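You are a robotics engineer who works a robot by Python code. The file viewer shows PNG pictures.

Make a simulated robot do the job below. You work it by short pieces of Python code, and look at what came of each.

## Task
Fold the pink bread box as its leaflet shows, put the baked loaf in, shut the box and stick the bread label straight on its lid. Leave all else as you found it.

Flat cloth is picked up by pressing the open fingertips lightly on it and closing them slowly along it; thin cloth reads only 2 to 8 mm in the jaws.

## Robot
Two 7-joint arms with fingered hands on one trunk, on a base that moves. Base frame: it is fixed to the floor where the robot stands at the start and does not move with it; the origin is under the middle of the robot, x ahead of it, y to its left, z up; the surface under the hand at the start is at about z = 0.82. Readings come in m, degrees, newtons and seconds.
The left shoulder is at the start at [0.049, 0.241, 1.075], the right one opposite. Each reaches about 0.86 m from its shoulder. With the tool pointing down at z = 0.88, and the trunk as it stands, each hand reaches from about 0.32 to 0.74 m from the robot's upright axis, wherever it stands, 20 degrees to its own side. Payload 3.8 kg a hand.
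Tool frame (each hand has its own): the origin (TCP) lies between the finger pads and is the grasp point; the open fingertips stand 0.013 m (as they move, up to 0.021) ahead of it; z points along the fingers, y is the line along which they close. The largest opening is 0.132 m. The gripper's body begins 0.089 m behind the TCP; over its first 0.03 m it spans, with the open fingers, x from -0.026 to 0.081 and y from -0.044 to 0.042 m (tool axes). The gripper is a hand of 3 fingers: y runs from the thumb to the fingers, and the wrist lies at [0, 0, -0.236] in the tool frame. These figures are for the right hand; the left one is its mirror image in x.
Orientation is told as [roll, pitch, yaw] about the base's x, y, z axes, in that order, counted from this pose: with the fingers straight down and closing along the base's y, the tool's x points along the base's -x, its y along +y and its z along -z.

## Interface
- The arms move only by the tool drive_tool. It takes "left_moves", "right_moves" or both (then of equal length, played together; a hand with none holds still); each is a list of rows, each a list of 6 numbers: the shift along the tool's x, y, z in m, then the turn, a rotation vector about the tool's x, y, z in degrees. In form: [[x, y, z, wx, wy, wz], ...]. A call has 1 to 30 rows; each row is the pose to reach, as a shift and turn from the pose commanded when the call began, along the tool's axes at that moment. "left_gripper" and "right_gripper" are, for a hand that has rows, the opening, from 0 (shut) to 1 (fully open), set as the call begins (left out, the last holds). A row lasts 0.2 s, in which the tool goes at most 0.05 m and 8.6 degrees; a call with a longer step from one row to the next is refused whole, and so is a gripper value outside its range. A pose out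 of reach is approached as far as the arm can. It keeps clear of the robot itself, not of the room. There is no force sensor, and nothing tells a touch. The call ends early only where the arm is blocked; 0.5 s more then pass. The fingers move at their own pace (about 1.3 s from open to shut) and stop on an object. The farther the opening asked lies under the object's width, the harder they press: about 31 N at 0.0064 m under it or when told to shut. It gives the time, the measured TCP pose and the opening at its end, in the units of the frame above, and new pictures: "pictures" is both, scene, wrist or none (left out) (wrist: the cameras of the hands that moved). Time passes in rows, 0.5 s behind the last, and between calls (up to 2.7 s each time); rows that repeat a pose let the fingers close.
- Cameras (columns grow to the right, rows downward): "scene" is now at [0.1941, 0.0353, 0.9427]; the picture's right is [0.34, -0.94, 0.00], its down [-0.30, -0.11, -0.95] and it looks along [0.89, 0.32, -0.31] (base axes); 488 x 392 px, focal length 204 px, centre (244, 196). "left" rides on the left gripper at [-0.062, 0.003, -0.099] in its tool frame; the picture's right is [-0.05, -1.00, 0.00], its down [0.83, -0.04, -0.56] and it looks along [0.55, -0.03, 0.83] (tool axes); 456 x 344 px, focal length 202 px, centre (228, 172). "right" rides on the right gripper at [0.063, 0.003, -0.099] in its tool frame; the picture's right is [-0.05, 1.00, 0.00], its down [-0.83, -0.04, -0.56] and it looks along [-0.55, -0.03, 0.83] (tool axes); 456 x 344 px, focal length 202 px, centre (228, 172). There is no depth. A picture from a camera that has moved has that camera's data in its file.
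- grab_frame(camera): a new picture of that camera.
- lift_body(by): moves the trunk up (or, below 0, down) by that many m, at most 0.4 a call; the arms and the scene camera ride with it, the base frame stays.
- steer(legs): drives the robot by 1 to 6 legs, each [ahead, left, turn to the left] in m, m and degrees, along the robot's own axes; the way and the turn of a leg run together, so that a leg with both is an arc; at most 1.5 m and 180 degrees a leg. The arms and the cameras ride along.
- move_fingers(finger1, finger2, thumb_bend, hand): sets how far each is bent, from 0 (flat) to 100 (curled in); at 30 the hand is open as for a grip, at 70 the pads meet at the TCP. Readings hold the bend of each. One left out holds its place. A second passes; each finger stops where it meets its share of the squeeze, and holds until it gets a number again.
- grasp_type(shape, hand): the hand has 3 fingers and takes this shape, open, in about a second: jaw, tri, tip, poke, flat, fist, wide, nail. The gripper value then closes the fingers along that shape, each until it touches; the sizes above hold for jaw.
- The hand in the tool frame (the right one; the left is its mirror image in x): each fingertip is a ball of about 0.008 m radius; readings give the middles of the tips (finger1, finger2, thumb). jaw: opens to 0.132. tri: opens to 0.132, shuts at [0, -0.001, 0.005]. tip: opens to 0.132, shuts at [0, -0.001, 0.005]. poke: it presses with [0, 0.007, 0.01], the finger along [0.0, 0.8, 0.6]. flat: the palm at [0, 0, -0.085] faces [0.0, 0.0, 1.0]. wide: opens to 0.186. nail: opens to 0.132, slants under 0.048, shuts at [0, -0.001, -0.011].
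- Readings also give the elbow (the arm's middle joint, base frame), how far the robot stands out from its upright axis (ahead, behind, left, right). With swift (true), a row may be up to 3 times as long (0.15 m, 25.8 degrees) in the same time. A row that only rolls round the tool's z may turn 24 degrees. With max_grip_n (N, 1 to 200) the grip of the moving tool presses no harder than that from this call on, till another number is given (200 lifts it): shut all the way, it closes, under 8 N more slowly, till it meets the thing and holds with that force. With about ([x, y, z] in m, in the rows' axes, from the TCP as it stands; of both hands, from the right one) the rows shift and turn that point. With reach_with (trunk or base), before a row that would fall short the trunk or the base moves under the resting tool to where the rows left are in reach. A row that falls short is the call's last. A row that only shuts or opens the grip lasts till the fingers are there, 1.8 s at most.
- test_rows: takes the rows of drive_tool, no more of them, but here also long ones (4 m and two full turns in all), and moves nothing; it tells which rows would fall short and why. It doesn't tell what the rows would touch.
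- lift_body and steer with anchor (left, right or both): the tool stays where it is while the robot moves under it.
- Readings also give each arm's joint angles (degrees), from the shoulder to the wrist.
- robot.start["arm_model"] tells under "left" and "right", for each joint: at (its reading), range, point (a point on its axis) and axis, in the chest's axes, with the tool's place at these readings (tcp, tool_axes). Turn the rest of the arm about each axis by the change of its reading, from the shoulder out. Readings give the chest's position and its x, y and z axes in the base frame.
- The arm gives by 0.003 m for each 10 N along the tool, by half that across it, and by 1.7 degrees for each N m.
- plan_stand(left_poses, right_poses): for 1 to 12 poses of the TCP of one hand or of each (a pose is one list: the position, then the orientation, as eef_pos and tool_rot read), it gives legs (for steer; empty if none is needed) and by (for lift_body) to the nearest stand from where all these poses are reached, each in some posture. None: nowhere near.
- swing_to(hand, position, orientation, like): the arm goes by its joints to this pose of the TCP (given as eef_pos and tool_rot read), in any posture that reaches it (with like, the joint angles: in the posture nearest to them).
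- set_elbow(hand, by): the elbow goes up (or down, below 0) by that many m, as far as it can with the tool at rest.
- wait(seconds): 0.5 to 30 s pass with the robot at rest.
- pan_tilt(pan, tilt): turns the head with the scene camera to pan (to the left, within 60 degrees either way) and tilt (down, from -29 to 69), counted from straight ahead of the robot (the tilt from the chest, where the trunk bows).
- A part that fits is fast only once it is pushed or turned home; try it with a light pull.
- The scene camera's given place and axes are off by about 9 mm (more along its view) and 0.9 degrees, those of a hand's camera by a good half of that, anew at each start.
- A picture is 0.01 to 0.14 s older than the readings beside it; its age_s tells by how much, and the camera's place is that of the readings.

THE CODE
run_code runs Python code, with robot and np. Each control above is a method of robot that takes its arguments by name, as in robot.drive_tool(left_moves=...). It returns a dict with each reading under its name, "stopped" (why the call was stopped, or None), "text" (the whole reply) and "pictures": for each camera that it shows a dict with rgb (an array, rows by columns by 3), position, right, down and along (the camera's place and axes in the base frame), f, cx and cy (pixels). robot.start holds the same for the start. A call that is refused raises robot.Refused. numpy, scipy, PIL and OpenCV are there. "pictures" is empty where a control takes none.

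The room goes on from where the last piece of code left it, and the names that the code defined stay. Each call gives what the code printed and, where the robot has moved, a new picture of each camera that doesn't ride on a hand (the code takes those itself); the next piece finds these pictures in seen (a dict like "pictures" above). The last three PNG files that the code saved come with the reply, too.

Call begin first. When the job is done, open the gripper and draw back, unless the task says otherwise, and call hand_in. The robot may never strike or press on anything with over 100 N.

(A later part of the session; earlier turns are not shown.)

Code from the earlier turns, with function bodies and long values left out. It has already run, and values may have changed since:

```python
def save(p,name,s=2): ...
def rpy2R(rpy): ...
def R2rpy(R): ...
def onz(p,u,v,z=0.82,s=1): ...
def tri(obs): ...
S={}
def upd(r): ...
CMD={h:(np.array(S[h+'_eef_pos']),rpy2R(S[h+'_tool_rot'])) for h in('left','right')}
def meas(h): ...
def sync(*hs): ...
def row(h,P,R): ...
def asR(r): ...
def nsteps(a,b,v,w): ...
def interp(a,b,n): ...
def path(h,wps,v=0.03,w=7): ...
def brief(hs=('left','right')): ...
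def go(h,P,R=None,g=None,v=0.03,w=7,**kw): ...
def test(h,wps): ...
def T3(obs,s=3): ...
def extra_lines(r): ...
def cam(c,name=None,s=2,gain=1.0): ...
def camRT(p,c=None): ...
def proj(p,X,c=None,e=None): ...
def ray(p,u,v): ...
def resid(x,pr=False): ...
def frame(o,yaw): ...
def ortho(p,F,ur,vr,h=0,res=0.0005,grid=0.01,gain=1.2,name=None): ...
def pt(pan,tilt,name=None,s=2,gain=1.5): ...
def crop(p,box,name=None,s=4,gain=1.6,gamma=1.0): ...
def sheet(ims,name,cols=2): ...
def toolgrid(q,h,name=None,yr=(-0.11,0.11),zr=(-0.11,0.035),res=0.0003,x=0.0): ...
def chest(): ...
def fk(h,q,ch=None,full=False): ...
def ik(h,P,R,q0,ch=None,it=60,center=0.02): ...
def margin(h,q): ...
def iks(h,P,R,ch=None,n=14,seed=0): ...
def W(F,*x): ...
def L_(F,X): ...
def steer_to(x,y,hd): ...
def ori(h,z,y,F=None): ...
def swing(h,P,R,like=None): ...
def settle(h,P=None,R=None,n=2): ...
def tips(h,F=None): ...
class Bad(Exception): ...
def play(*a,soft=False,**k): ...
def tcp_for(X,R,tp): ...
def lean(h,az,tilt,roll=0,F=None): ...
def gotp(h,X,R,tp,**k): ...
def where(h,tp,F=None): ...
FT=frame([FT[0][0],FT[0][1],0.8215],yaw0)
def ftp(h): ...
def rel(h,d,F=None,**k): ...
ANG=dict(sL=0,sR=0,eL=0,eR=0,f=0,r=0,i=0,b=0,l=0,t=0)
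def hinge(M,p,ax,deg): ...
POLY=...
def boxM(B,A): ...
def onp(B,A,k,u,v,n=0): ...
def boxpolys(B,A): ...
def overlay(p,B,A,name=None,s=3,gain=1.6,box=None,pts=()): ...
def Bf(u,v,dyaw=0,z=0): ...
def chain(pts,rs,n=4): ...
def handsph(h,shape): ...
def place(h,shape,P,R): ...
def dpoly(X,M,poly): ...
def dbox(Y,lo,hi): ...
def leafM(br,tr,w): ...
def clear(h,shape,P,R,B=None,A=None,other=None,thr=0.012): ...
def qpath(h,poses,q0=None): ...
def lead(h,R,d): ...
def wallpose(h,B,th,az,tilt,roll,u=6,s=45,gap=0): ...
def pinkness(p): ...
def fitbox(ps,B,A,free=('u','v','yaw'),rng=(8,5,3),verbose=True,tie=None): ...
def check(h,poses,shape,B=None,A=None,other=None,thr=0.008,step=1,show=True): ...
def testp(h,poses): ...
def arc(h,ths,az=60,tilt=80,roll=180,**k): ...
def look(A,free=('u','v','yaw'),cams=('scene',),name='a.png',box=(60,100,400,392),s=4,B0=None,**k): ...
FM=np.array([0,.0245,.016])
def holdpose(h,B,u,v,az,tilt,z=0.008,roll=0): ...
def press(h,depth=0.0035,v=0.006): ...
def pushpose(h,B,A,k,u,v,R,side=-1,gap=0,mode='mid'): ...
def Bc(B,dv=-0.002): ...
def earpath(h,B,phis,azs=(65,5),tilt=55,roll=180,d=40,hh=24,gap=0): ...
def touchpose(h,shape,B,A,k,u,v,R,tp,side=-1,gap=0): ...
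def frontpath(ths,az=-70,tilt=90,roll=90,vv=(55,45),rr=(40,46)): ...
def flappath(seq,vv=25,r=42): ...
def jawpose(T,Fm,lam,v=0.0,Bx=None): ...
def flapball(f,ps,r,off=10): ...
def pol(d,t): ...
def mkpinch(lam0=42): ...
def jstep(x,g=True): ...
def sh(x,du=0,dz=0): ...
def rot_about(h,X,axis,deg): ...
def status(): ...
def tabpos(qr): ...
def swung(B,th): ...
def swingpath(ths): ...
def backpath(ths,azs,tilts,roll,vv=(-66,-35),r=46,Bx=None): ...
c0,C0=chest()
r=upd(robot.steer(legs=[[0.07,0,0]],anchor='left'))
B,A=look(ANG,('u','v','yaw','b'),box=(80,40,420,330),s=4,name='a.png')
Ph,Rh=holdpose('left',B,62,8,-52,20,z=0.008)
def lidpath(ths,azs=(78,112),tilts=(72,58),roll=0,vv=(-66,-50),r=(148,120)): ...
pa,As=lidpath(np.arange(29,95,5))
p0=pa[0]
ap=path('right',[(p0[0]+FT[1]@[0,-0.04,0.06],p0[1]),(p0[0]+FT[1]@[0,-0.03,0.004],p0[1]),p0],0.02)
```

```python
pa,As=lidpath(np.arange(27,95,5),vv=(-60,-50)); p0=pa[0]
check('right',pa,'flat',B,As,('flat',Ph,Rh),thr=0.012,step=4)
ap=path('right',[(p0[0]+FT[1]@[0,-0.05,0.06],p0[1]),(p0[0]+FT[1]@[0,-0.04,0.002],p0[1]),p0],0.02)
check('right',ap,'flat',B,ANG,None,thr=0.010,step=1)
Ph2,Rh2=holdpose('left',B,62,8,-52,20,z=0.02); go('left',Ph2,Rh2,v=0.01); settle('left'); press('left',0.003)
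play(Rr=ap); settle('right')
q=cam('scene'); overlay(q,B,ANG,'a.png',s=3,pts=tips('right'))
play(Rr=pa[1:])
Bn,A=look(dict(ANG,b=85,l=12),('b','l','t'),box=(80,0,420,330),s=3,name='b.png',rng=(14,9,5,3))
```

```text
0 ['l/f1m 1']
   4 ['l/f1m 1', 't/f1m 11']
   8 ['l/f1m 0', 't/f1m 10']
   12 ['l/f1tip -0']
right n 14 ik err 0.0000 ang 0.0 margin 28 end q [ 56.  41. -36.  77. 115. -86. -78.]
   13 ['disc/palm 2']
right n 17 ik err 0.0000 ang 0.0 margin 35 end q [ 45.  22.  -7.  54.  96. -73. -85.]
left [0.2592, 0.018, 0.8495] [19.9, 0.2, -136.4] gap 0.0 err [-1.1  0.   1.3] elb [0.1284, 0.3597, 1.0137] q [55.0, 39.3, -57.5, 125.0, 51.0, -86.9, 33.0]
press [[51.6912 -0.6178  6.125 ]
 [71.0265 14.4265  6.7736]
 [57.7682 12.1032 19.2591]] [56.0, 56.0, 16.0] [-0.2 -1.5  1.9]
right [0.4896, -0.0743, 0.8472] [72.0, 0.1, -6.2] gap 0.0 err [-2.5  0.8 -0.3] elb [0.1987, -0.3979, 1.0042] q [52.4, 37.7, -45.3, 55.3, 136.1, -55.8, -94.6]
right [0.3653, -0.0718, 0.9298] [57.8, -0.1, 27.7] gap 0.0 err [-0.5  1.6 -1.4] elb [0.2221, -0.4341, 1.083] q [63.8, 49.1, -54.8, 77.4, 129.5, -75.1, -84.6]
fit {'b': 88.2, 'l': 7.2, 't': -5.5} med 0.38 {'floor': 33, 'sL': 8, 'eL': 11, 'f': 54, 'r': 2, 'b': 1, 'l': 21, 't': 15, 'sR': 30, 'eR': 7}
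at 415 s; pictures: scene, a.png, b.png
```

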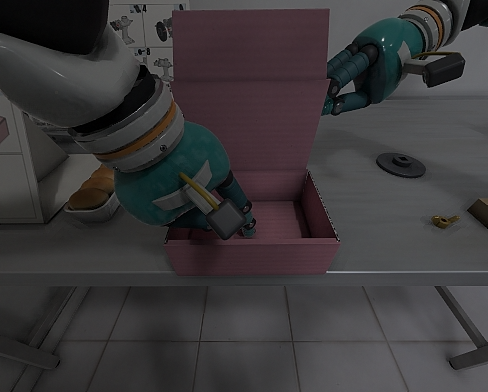

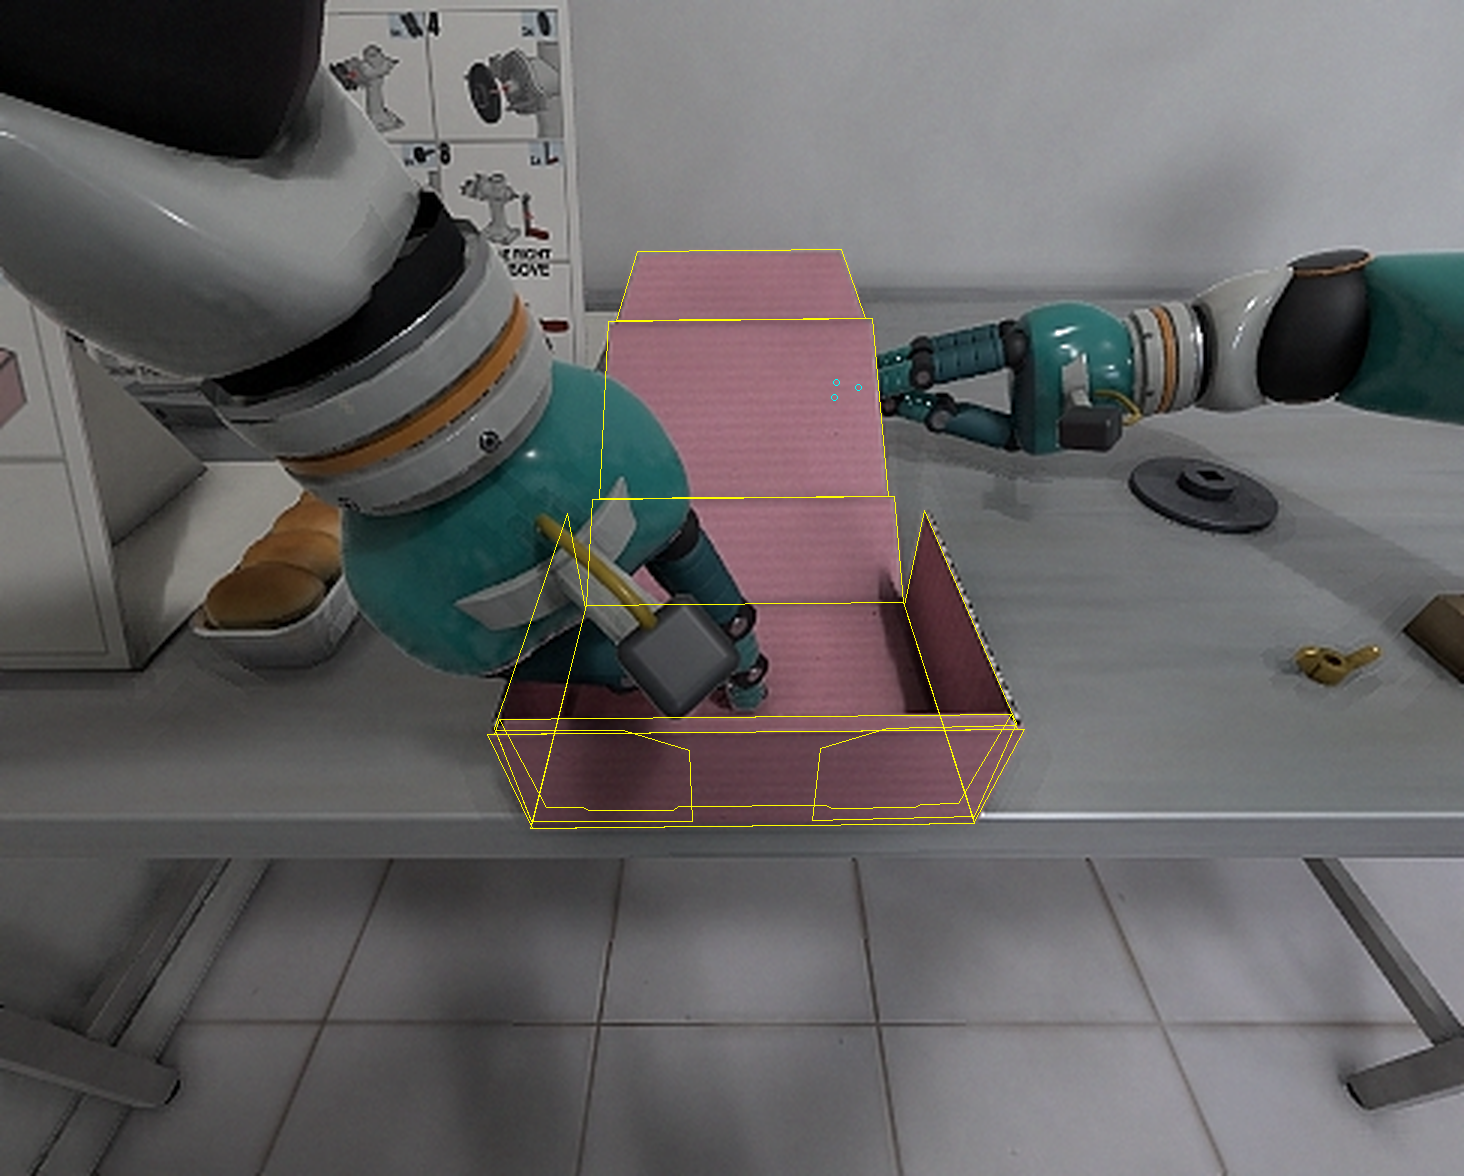

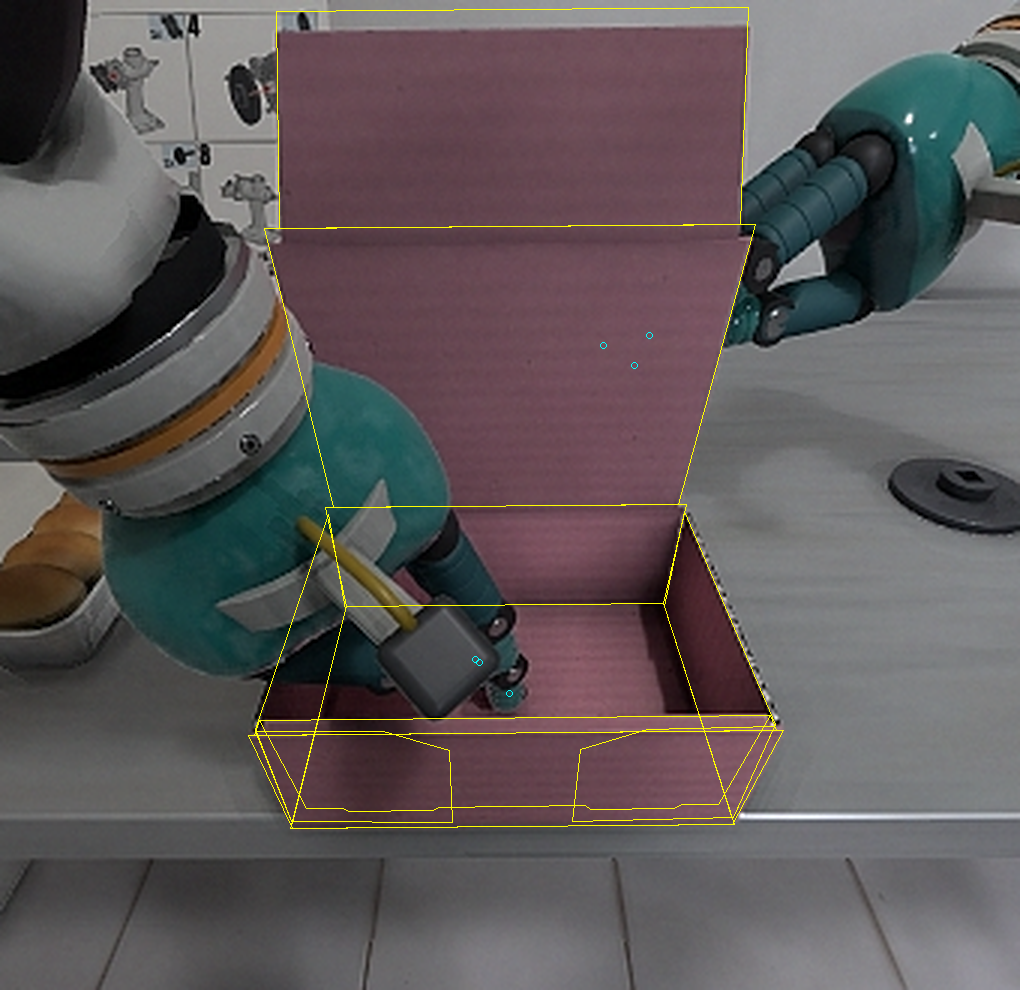

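```python
upd(robot.wait(seconds=5))
play(Rr=pa[::-1][1:11])
q=pt(0,38)
Bn,A=look(dict(ANG,b=55,l=3),('b','l','t'),box=(80,0,420,330),s=3,name='a.png',rng=(16,12,8,5,3))
qr=cam('right'); overlay(qr,B,A,'b.png',s=2)
```

```text
right [0.4758, -0.0772, 0.8844] [69.7, -0.1, -2.1] gap 0.0 err [-0.  -0.3 -0.5] elb [0.204, -0.422, 1.0325] q [55.0, 43.5, -48.2, 63.6, 135.8, -56.4, -88.7]
fit {'b': 60.2, 'l': 0.1, 't': -0.7} med 0.37 {'floor': 32, 'sL': 8, 'eL': 4, 'f': 54, 'r': 2, 'b': 5, 'l': 28, 't': 44, 'sR': 24, 'eR': 4}
at 424 s; pictures: scene, a.png, b.png
```

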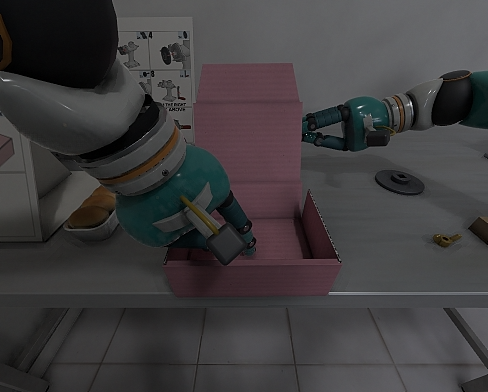

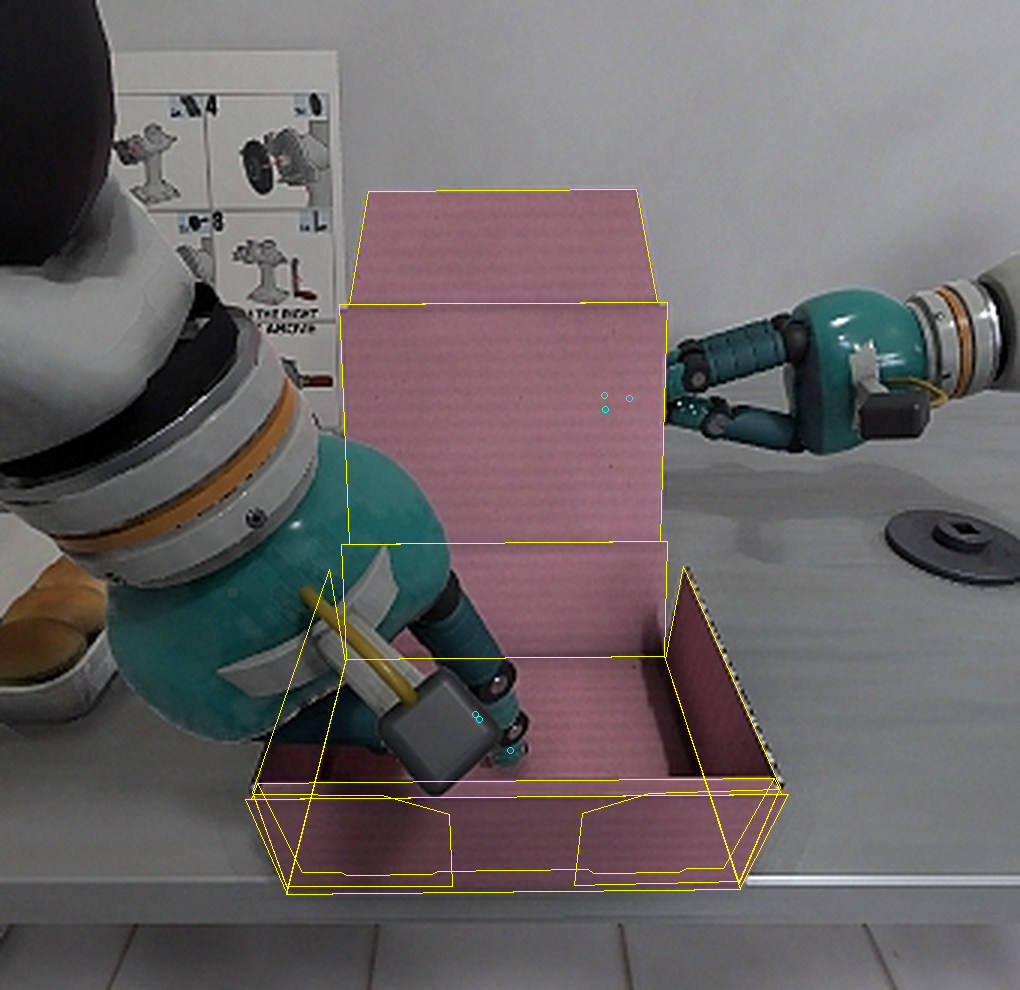

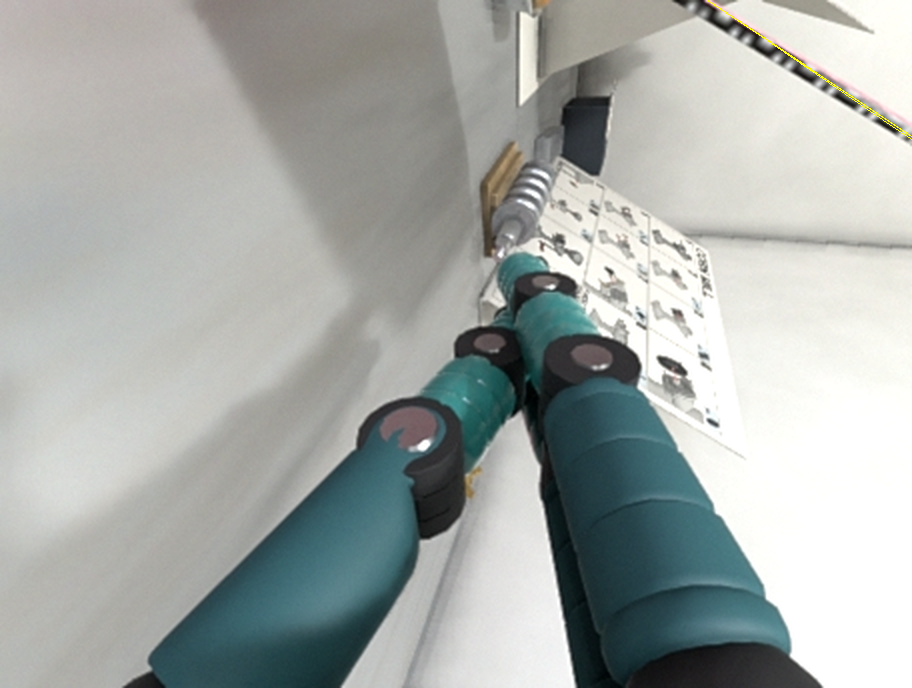

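```python
play(Rr=pa[4:])
upd(robot.wait(seconds=30))
Bn,A=look(dict(ANG,b=88,l=4),('b','l'),name=None)
play(Rr=pa[::-1][1:10])
Bn,A=look(dict(ANG,b=63,l=1),('b','l','t'),box=(80,0,420,330),s=3,name='a.png',rng=(16,12,8,5,3))
upd(robot.wait(seconds=10))
Bn,A=look(A,('b','l','t'),name=None)
```

```text
right [0.3674, -0.0731, 0.9291] [57.9, 0.0, 27.7] gap 0.0 err [ 1.6  0.3 -2.1] elb [0.2212, -0.4338, 1.0829] q [63.8, 49.0, -54.6, 77.0, 129.6, -75.4, -84.8]
fit {'b': 90.4, 'l': 1.7} med 0.52 {'floor': 33, 'sL': 9, 'eL': 5, 'f': 54, 'r': 2, 'b': 1, 'l': 20, 't': 15, 'sR': 29, 'eR': 5}
right [0.4676, -0.0778, 0.8963] [68.5, -0.1, 1.3] gap 0.0 err [ 0.4 -0.7  1.5] elb [0.208, -0.4232, 1.0405] q [56.6, 44.5, -49.4, 64.1, 135.7, -59.3, -87.9]
fit {'b': 64.3, 'l': 0.9, 't': -2.4} med 0.42 {'floor': 33, 'sL': 10, 'eL': 6, 'f': 54, 'r': 2, 'b': 3, 'l': 27, 't': 44, 'sR': 24, 'eR': 4}
fit {'b': 64.9, 'l': 0.1, 't': -2.6} med 0.39 {'floor': 33, 'sL': 11, 'eL': 7, 'f': 54, 'r': 2, 'b': 3, 'l': 27, 't': 44, 'sR': 24, 'eR': 4}
at 468 s; pictures: scene, a.png
```

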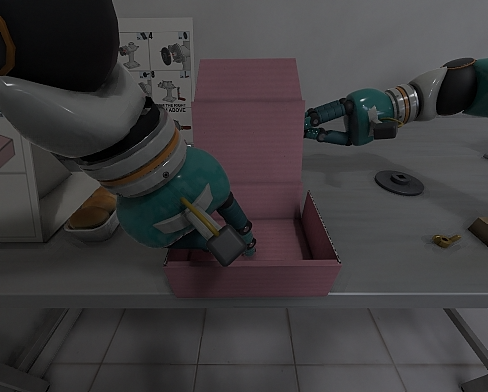

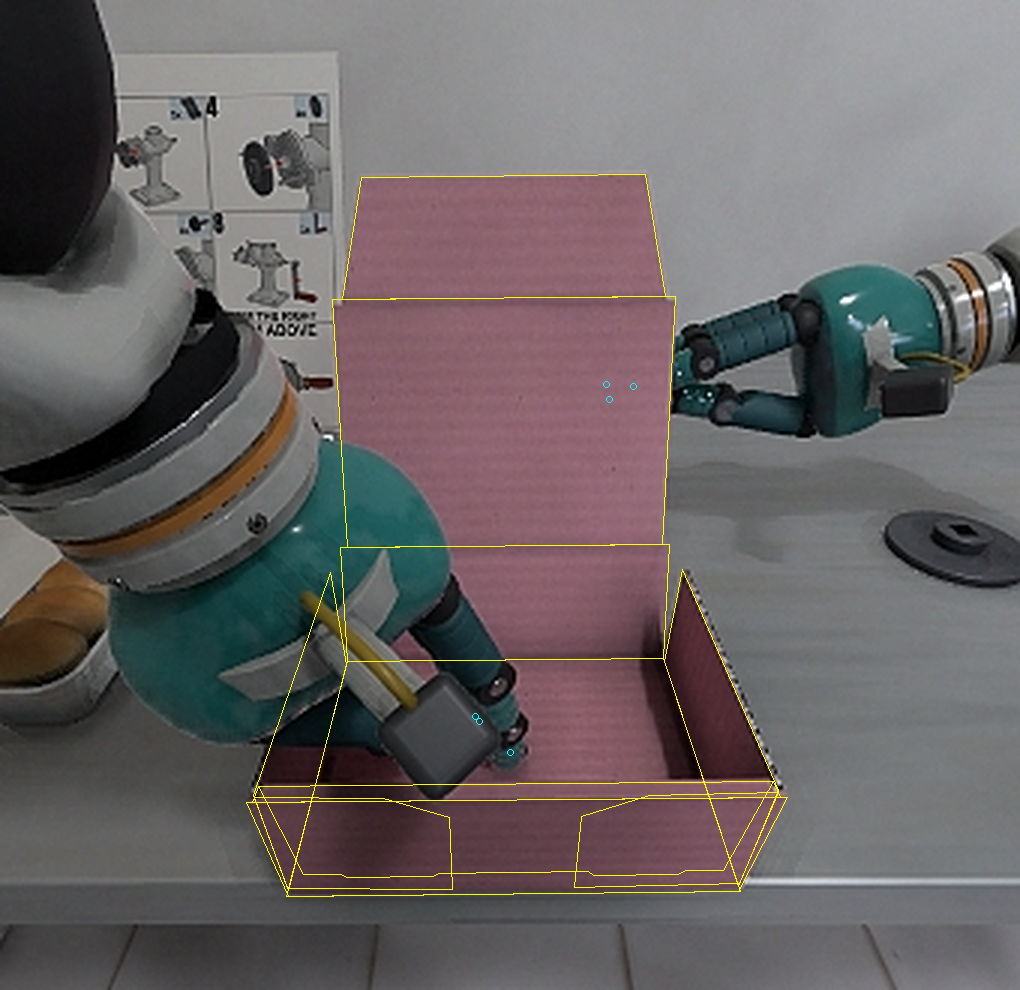

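```python
ANG.update(b=64.5,l=0,t=0)
def multitouch(h,shape,Bx,A,ks,u,v,R,tp,side=-1,gap=0):
    Ms=boxM(Bx,A); n=Ms[ks[0]][:3,2]*side; P=tcp_for(onp(Bx,A,ks[0],u,v,side*40),R,tp)
    for it in range(40):
        X,r,lab=place(h,shape,P,R); d=min((dpoly(X,Ms[k],POLY[k])-r).min() for k in ks)-gap/1000
        if d<0.0002: break
        P=P-n*d
    return P,R
def backpath(ths,r=46,vv=(-50,-15),azs=(115,130),tilts=(62,50)):
    o=[];As=[]
    for th in ths:
        A=dict(ANG,b=th); R=lean('right',np.interp(th,[60,90],azs),np.interp(th,[60,90],tilts),0); tp=lead('right',R,(-1,0,0))
        o.append(multitouch('right','flat',Bc(B),A,['b','l'],114+r,np.interp(th,[60,88],vv),R,tp)); As.append(A)
    return o,As
ths=[52,58,64,70,76,82,88,92,95,98,101]
pb_,As=backpath(ths)
check('right',pb_,'flat',B,As,('flat',)+meas('left'),thr=0.012,step=1)
ap=path('right',[(pb_[0][0]+FT[1]@[0.02,0,0.03],pb_[0][1]),pb_[0]],0.015)
check('right',ap,'flat',B,ANG,None,thr=0.010,step=1); print(testp('right',ap+pb_))
```

```text
0 ['b/f1m 3', 'l/f1m -0']
   1 ['b/f1m 2', 'l/f1m 0']
   2 ['b/f1d 1', 'l/f1m -0']
   3 ['b/f1d 0', 'l/f1m -0']
   4 ['b/f1tip -0', 'l/f1d 1']
   5 ['b/f1tip -0', 'l/f1d 2']
   6 ['b/f1tip -0', 'l/f1d 3']
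   7 ['b/f1tip -0', 'l/f1d 3']
   8 ['b/f1tip -0', 'l/f1d 4']
   9 ['b/f1tip -0', 'l/f1d 4']
   10 ['b/f1tip -0', 'l/f1d 5']
right n 11 ik err 0.0000 ang 0.0 margin 21 end q [ 68.  29. -52.  55. 112. -91. -98.]
right n 8 ik err 0.0001 ang 0.0 margin 17 end q [  61.   25.  -34.   37.  108.  -95. -105.]
every row is in reach
at 468 s; pictures: scene
```

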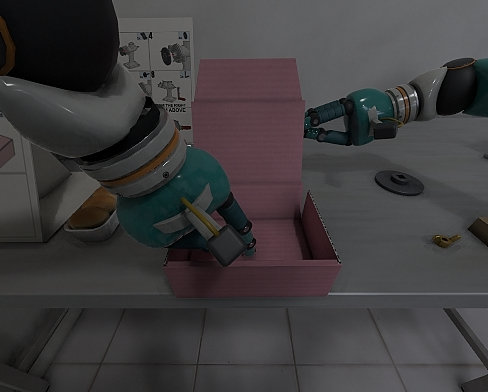

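```python
play(Rr=ap); settle('right')
play(Rr=pb_[1:7])
def st2(): print(np.round(tips('right',B)[:1]*1000,1).tolist(),S['right_bend'],'err',np.round(FT[1].T@(meas('right')[0]-CMD['right'][0])*1000,1),'L',np.round(tips('left',B)[0]*1000,1))
st2(); A=dict(ANG,b=88)
Bn,A=look(A,('u','b','l'),name=None)
for k in (7,8,9,10):
    play(Rr=[pb_[k]]*2,quiet=True); st2(); Bn,A=look(A,('u','b','l'),name='a.png',box=(80,0,420,330),s=3)
qr=cam('right'); overlay(qr,B,A,'b.png',s=3)
```

```text
right [0.4031, -0.0667, 0.8335] [61.9, -0.1, 30.9] gap 0.0 err [-1.   0.8 -0. ] elb [0.2425, -0.3283, 1.0379] q [65.5, 29.3, -55.4, 36.8, 127.9, -89.0, -108.6]
right [0.374, -0.032, 0.8628] [50.9, 0.1, 44.7] gap 0.0 err [ 1.  -0.6  3. ] elb [0.2541, -0.3221, 1.0771] q [72.4, 30.0, -62.5, 50.2, 122.2, -88.4, -102.1]
[[126.4, -16.3, 50.7]] [55.0, 55.0, 16.0] err [ 0.9 -0.7  3. ] L [51.8 -0.4  6.1]
fit {'u': -1.3, 'b': 92.1, 'l': -2.9} med 0.2 {'floor': 33, 'sL': 8, 'eL': 4, 'f': 54, 'r': 2, 'b': 2, 'l': 17, 't': 17, 'sR': 27, 'eR': 3}
[[122.4, -18.1, 52.1]] [56.0, 55.0, 16.0] err [ 1.  -1.1  4.5] L [51.2 -0.7  6.1]
fit {'u': -2.4, 'b': 106.9, 'l': -24.0} med 0.33 {'floor': 32, 'sL': 8, 'eL': 4, 'f': 54, 'r': 2, 'b': 1, 'l': 22, 't': 40, 'sR': 26, 'eR': 3}
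[[120.8, -19.7, 51.4]] [56.0, 55.0, 16.0] err [ 1.8 -2.7  3.5] L [51.  -0.4  6.6]
fit {'u': -3.6, 'b': 106.3, 'l': -24.1} med 0.65 {'floor': 32, 'sL': 9, 'eL': 5, 'f': 54, 'r': 2, 'b': 1, 'l': 21, 't': 36, 'sR': 26, 'eR': 3}
[[118.9, -17.6, 51.1]] [56.0, 55.0, 16.0] err [ 2.4 -0.6  2.9] L [50.6 -0.5  6.7]
fit {'u': -5.4, 'b': 105.7, 'l': -23.9} med 0.7 {'floor': 32, 'sL': 9, 'eL': 7, 'f': 52, 'r': 2, 'b': 1, 'l': 20, 't': 35, 'sR': 25, 'eR': 4}
[[117.0, -19.0, 50.7]] [56.0, 55.0, 16.0] err [ 3.  -2.1  2.3] L [50.6 -0.3  6.7]
fit {'u': -8.1, 'b': 105.6, 'l': -23.9} med 0.99 {'floor': 33, 'sL': 8, 'eL': 3, 'f': 52, 'r': 1, 'b': 1, 'l': 20, 't': 35, 'sR': 26, 'eR': 5}
at 476 s; pictures: scene, a.png, b.png
```

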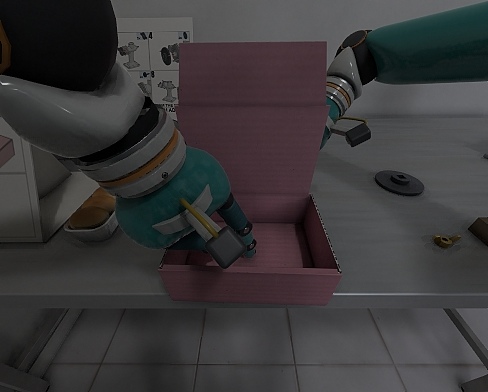

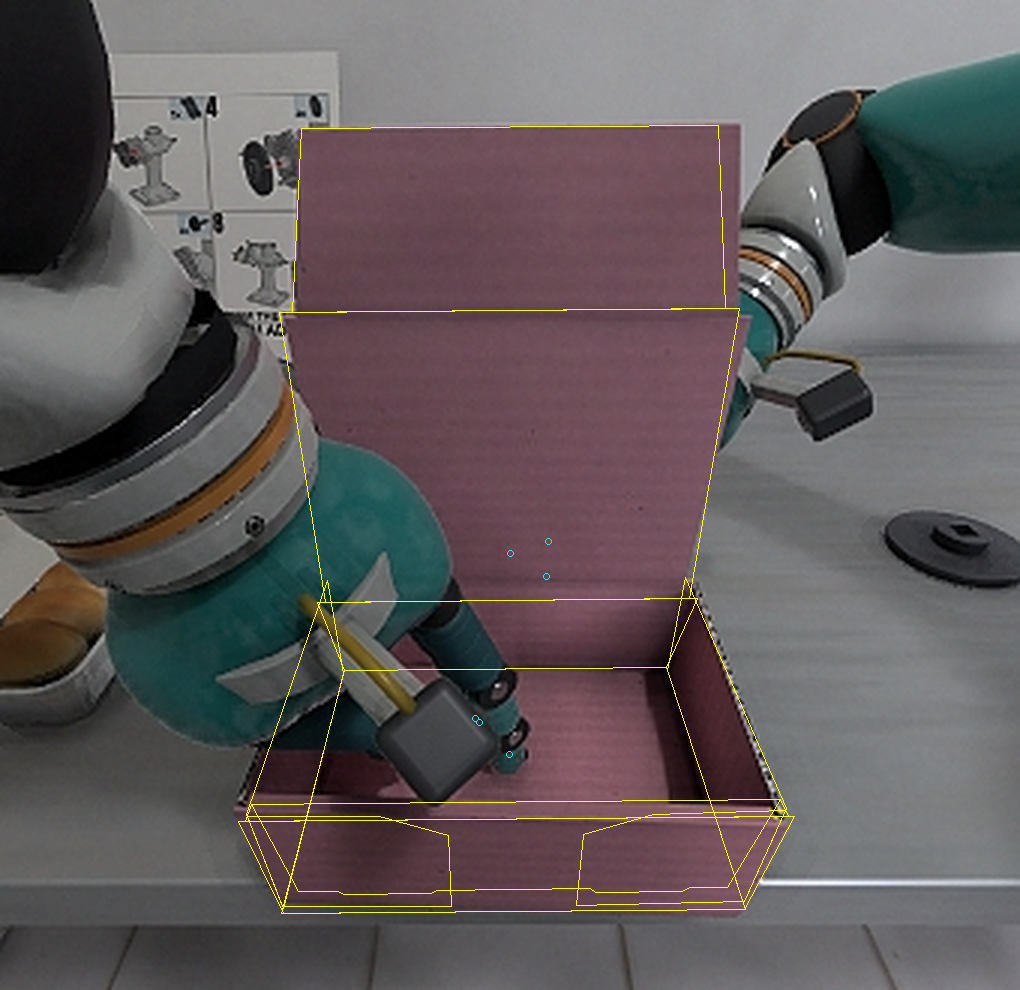

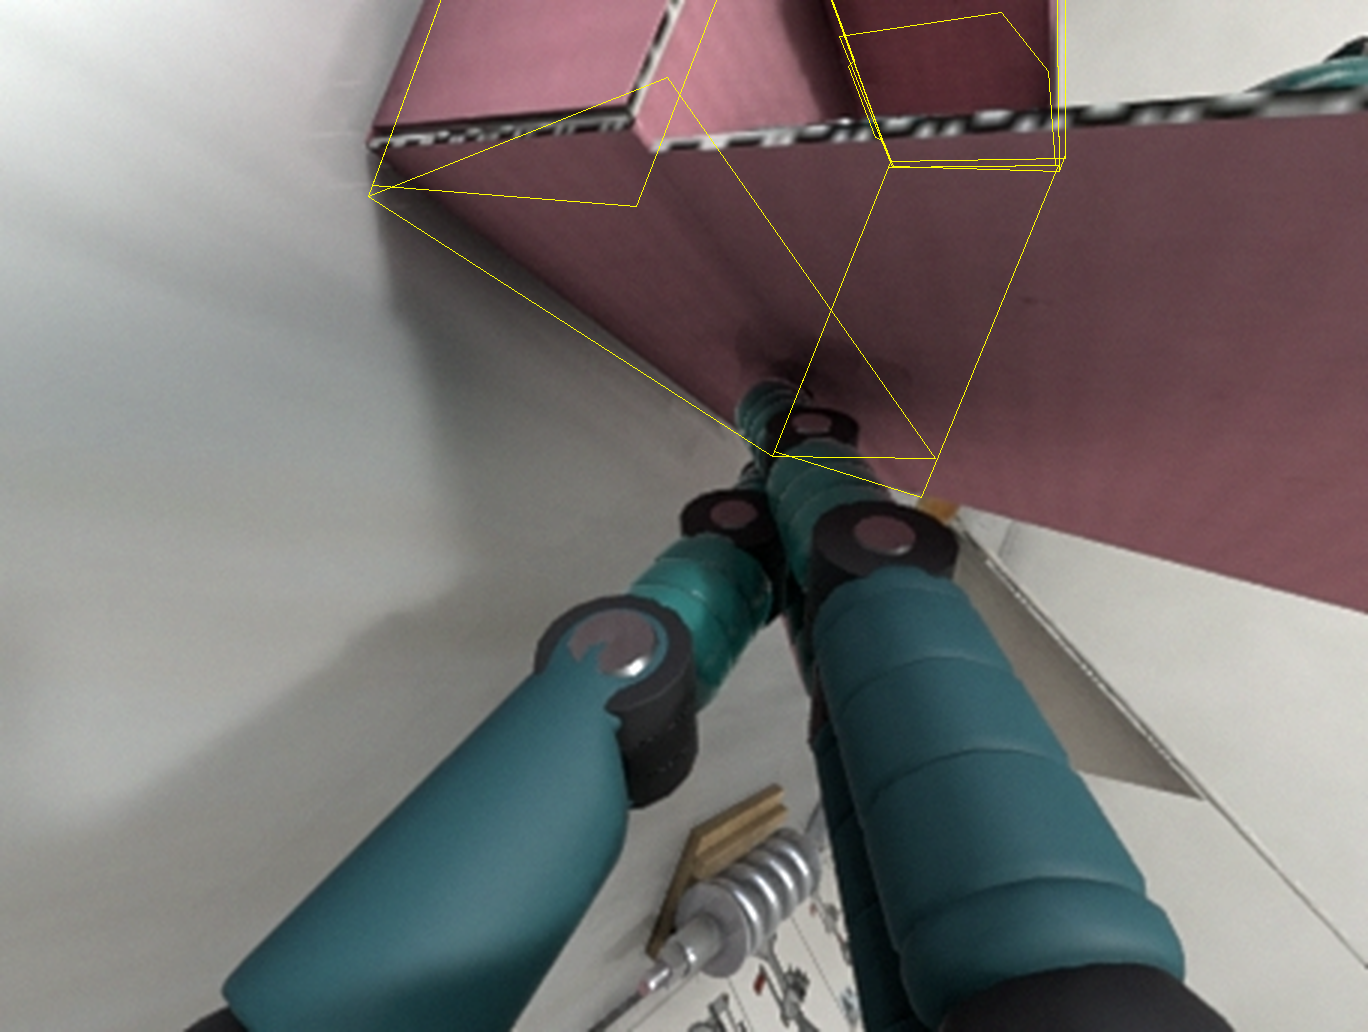

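```python
play(Rr=[pb_[9]],quiet=True); st2()
for i in range(4): upd(robot.wait(seconds=30))
B2,A=look(dict(ANG,b=90),('u','v','yaw'),name=None,B0=Bf(-0.008,-0.002,-0.5))
B=B2
pb2,As=backpath([88,82,76,70,64,58])
play(Rr=pb2)
B,A=look(dict(ANG,b=68,l=0),('u','v','yaw','b','l','t'),box=(80,0,420,330),s=3,name='a.png',rng=(16,12,8,5,3))
```

```text
[[116.4, -18.2, 50.9]] [57.0, 56.0, 16.0] err [-0.1 -1.1  2.7] L [50.7 -0.3  6.7]
fit {'u': -7.9, 'v': 2.0, 'yaw': -2.1} med 0.38 {'floor': 32, 'sL': 8, 'eL': 5, 'f': 54, 'r': 2, 'b': 1, 'l': 21, 't': 17, 'sR': 28, 'eR': 5}
right [0.3903, -0.0718, 0.8413] [62.2, 0.1, 30.8] gap 0.0 err [0.3 0.5 1.2] elb [0.2341, -0.362, 1.0434] q [63.4, 34.2, -57.3, 46.7, 130.6, -85.5, -105.2]
fit {'u': -6.4, 'v': 2.4, 'yaw': -2.3, 'b': 65.4, 'l': 0.3, 't': -4.0} med 0.19 {'floor': 33, 'sL': 8, 'eL': 7, 'f': 54, 'r': 2, 'b': 4, 'l': 28, 't': 44, 'sR': 25, 'eR': 4}
at 598 s; pictures: scene, a.png
```

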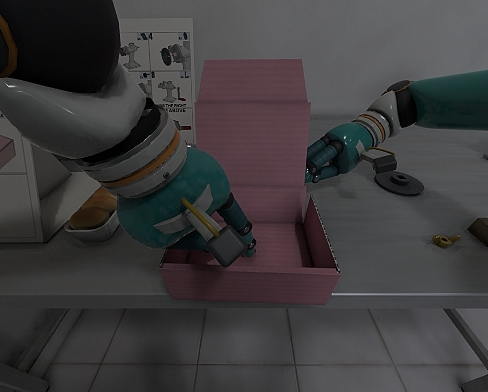

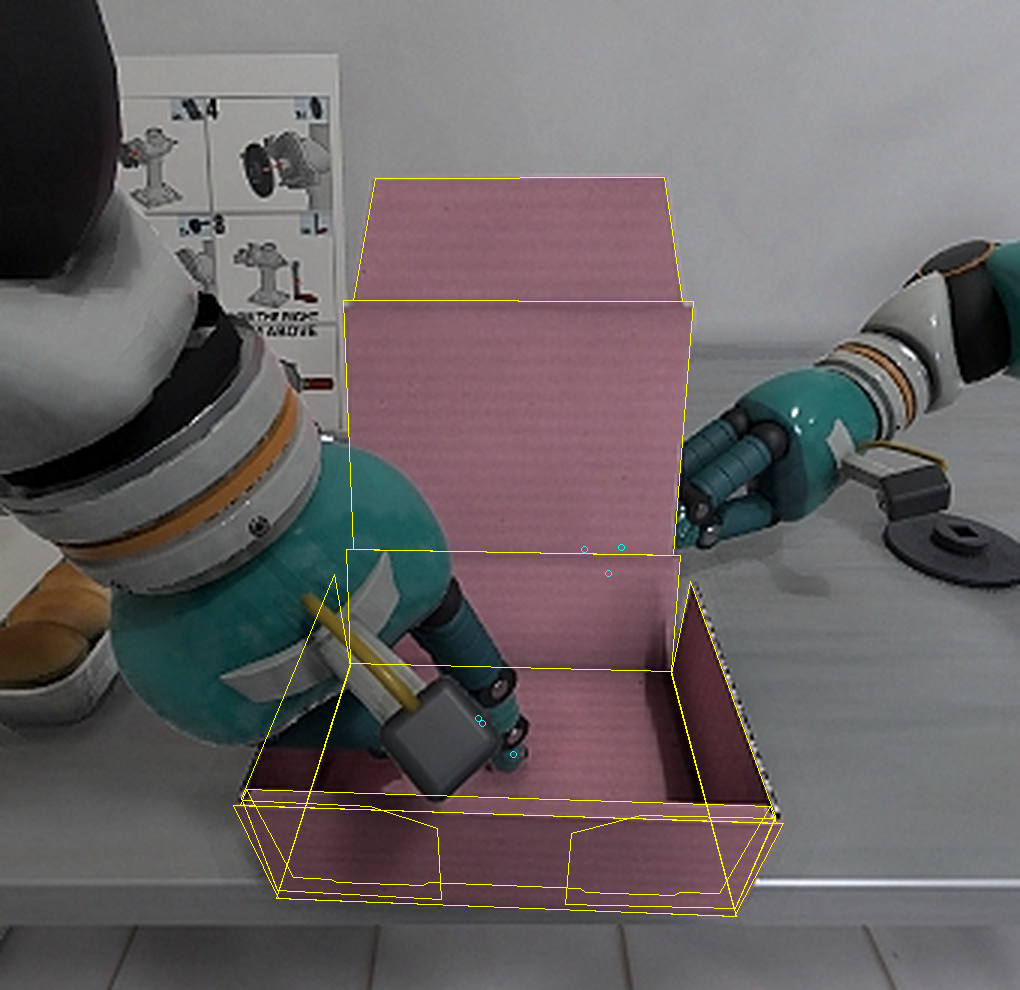

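```python
ANG.update(b=65.4,l=0,t=0)
play(Rr=path('right',[(CMD['right'][0]+FT[1]@[0.02,-0.05,0.06],None),(W(FT,0.08,-0.22,0.17),lean('right',100,25))]))
P,R=CMD['left']; x=rot_about('left',P+R@FM,(0,0,1),2.5)
go('left',x[0]+FT[1]@[0.025,0,0],x[1],v=0.005)
rel('left',[0,0,0.02],v=0.006,quiet=True); rel('left',[-0.01,0,0.10],quiet=True)
Rv=ori('left',[-0.35,0,-1],[0,-1,0])
pv=path('left',[(W(FT,0.03,0.13,0.16),lean('left',-90,0)),(W(FT,0.10,0.16,0.15),ori('left',[0,0,-1],[0,-1,0]))]); check('left',pv,'flat',B,ANG,None,thr=0.03); print(testp('left',pv))
B,A=look(ANG,('u','v','yaw','b'),name=None,B0=Bf(0.018,0.001,0),rng=(12,8,5,3))
q=pt(40,40,'a.png',3)
```

```text
right [0.3246, -0.2279, 0.9942] [25.0, -0.2, 15.7] gap 0.0 err [ 2.7 -1.   2.7] elb [0.1464, -0.5384, 1.2061] q [70.9, 81.3, -56.5, 111.3, 114.3, -75.0, -56.1]
left [0.2846, 0.0154, 0.8347] [20.5, 0.1, -134.1] gap 0.0 err [ 0.3 -4.1  1.7] elb [0.1312, 0.3529, 1.0091] q [54.9, 37.7, -57.7, 119.3, 49.3, -84.3, 31.8]
left n 10 ik err 0.0000 ang 0.0 margin 17 end q [ 99.  63. -85. 112.  99. -79. -21.]
every row is in reach
fit {'u': 20.3, 'v': 0.7, 'yaw': -0.8, 'b': 64.9} med 0.27 {'floor': 34, 'sL': 27, 'eL': 8, 'f': 54, 'r': 2, 'b': 5, 'l': 36, 't': 28, 'sR': 25, 'eR': 9}
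at 606 s; pictures: scene, a.png
```

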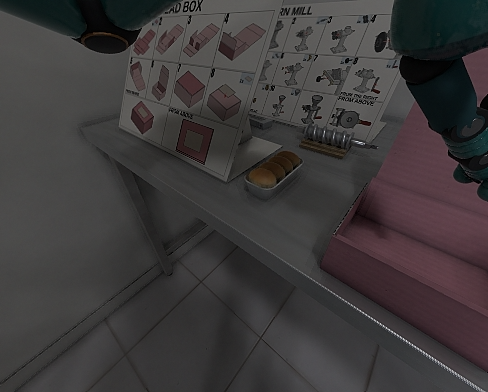

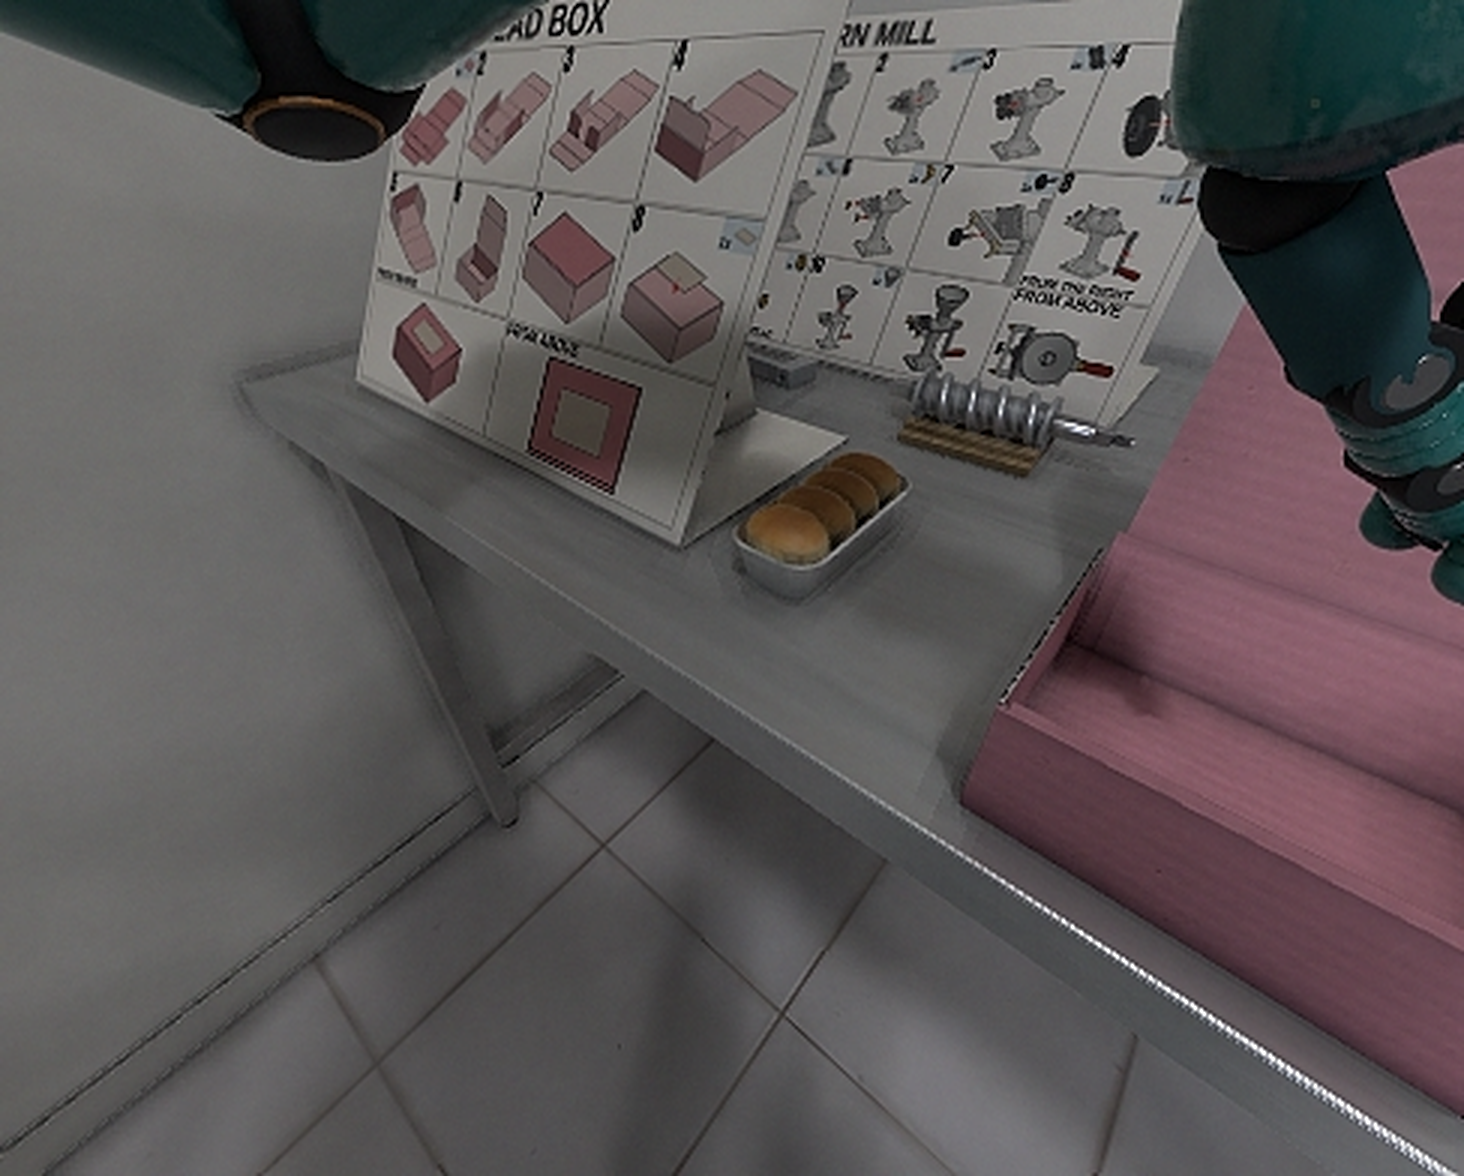

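```python
pq=q
play(L=path('left',[(W(FT,0.03,0.13,0.16),lean('left',-90,0))]),quiet=True)
upd(robot.grasp_type(shape='jaw',hand='left'))
def safe(h,poses,shape,Bx=None,A=None,other=None,thr=0.01,allow=()):
    for i,(P,R) in enumerate(poses):
        c=[x for x in clear(h,shape,P,R,Bx,A,other,thr) if not any(x.startswith(a) for a in allow)]
        if c: raise Bad('clearance %d %s'%(i,c))
    t=testp(h,poses)
    if 'every' not in t: raise Bad(t)
    return poses
def both(): return B,ANG
R1=ori('left',[-0.25,0.1,-1],[0,-1,0])
play(L=safe('left',path('left',[(W(FT,0.09,0.185,0.10),R1)]),1,B,ANG))
l1=cam('left','a.png',3,1.2)
R2=ori('left',[0.0,0.25,-1],[-1,0,0])
play(L=safe('left',path('left',[(W(FT,0.05,0.17,0.16),R1),(W(FT,0.06,0.17,0.13),R2)]),1,B,ANG))
l2=cam('left','b.png',3,1.2)
```

```text
left [0.2941, 0.1772, 0.921] [-5.5, -14.3, -174.2] gap 0.1318 err [ 1.6  0.  -0.5] elb [0.1627, 0.3906, 1.1573] q [78.9, 53.0, -66.1, 99.3, 94.3, -100.8, -27.9]
left [0.2664, 0.1581, 0.9505] [0.0, -14.2, 95.5] gap 0.1318 err [ 2.3 -1.2 -1. ] elb [0.1725, 0.3835, 1.2084] q [90.3, 54.4, -75.9, 117.8, 89.0, -98.3, -97.9]
at 613 s; pictures: scene, a.png, b.png
```

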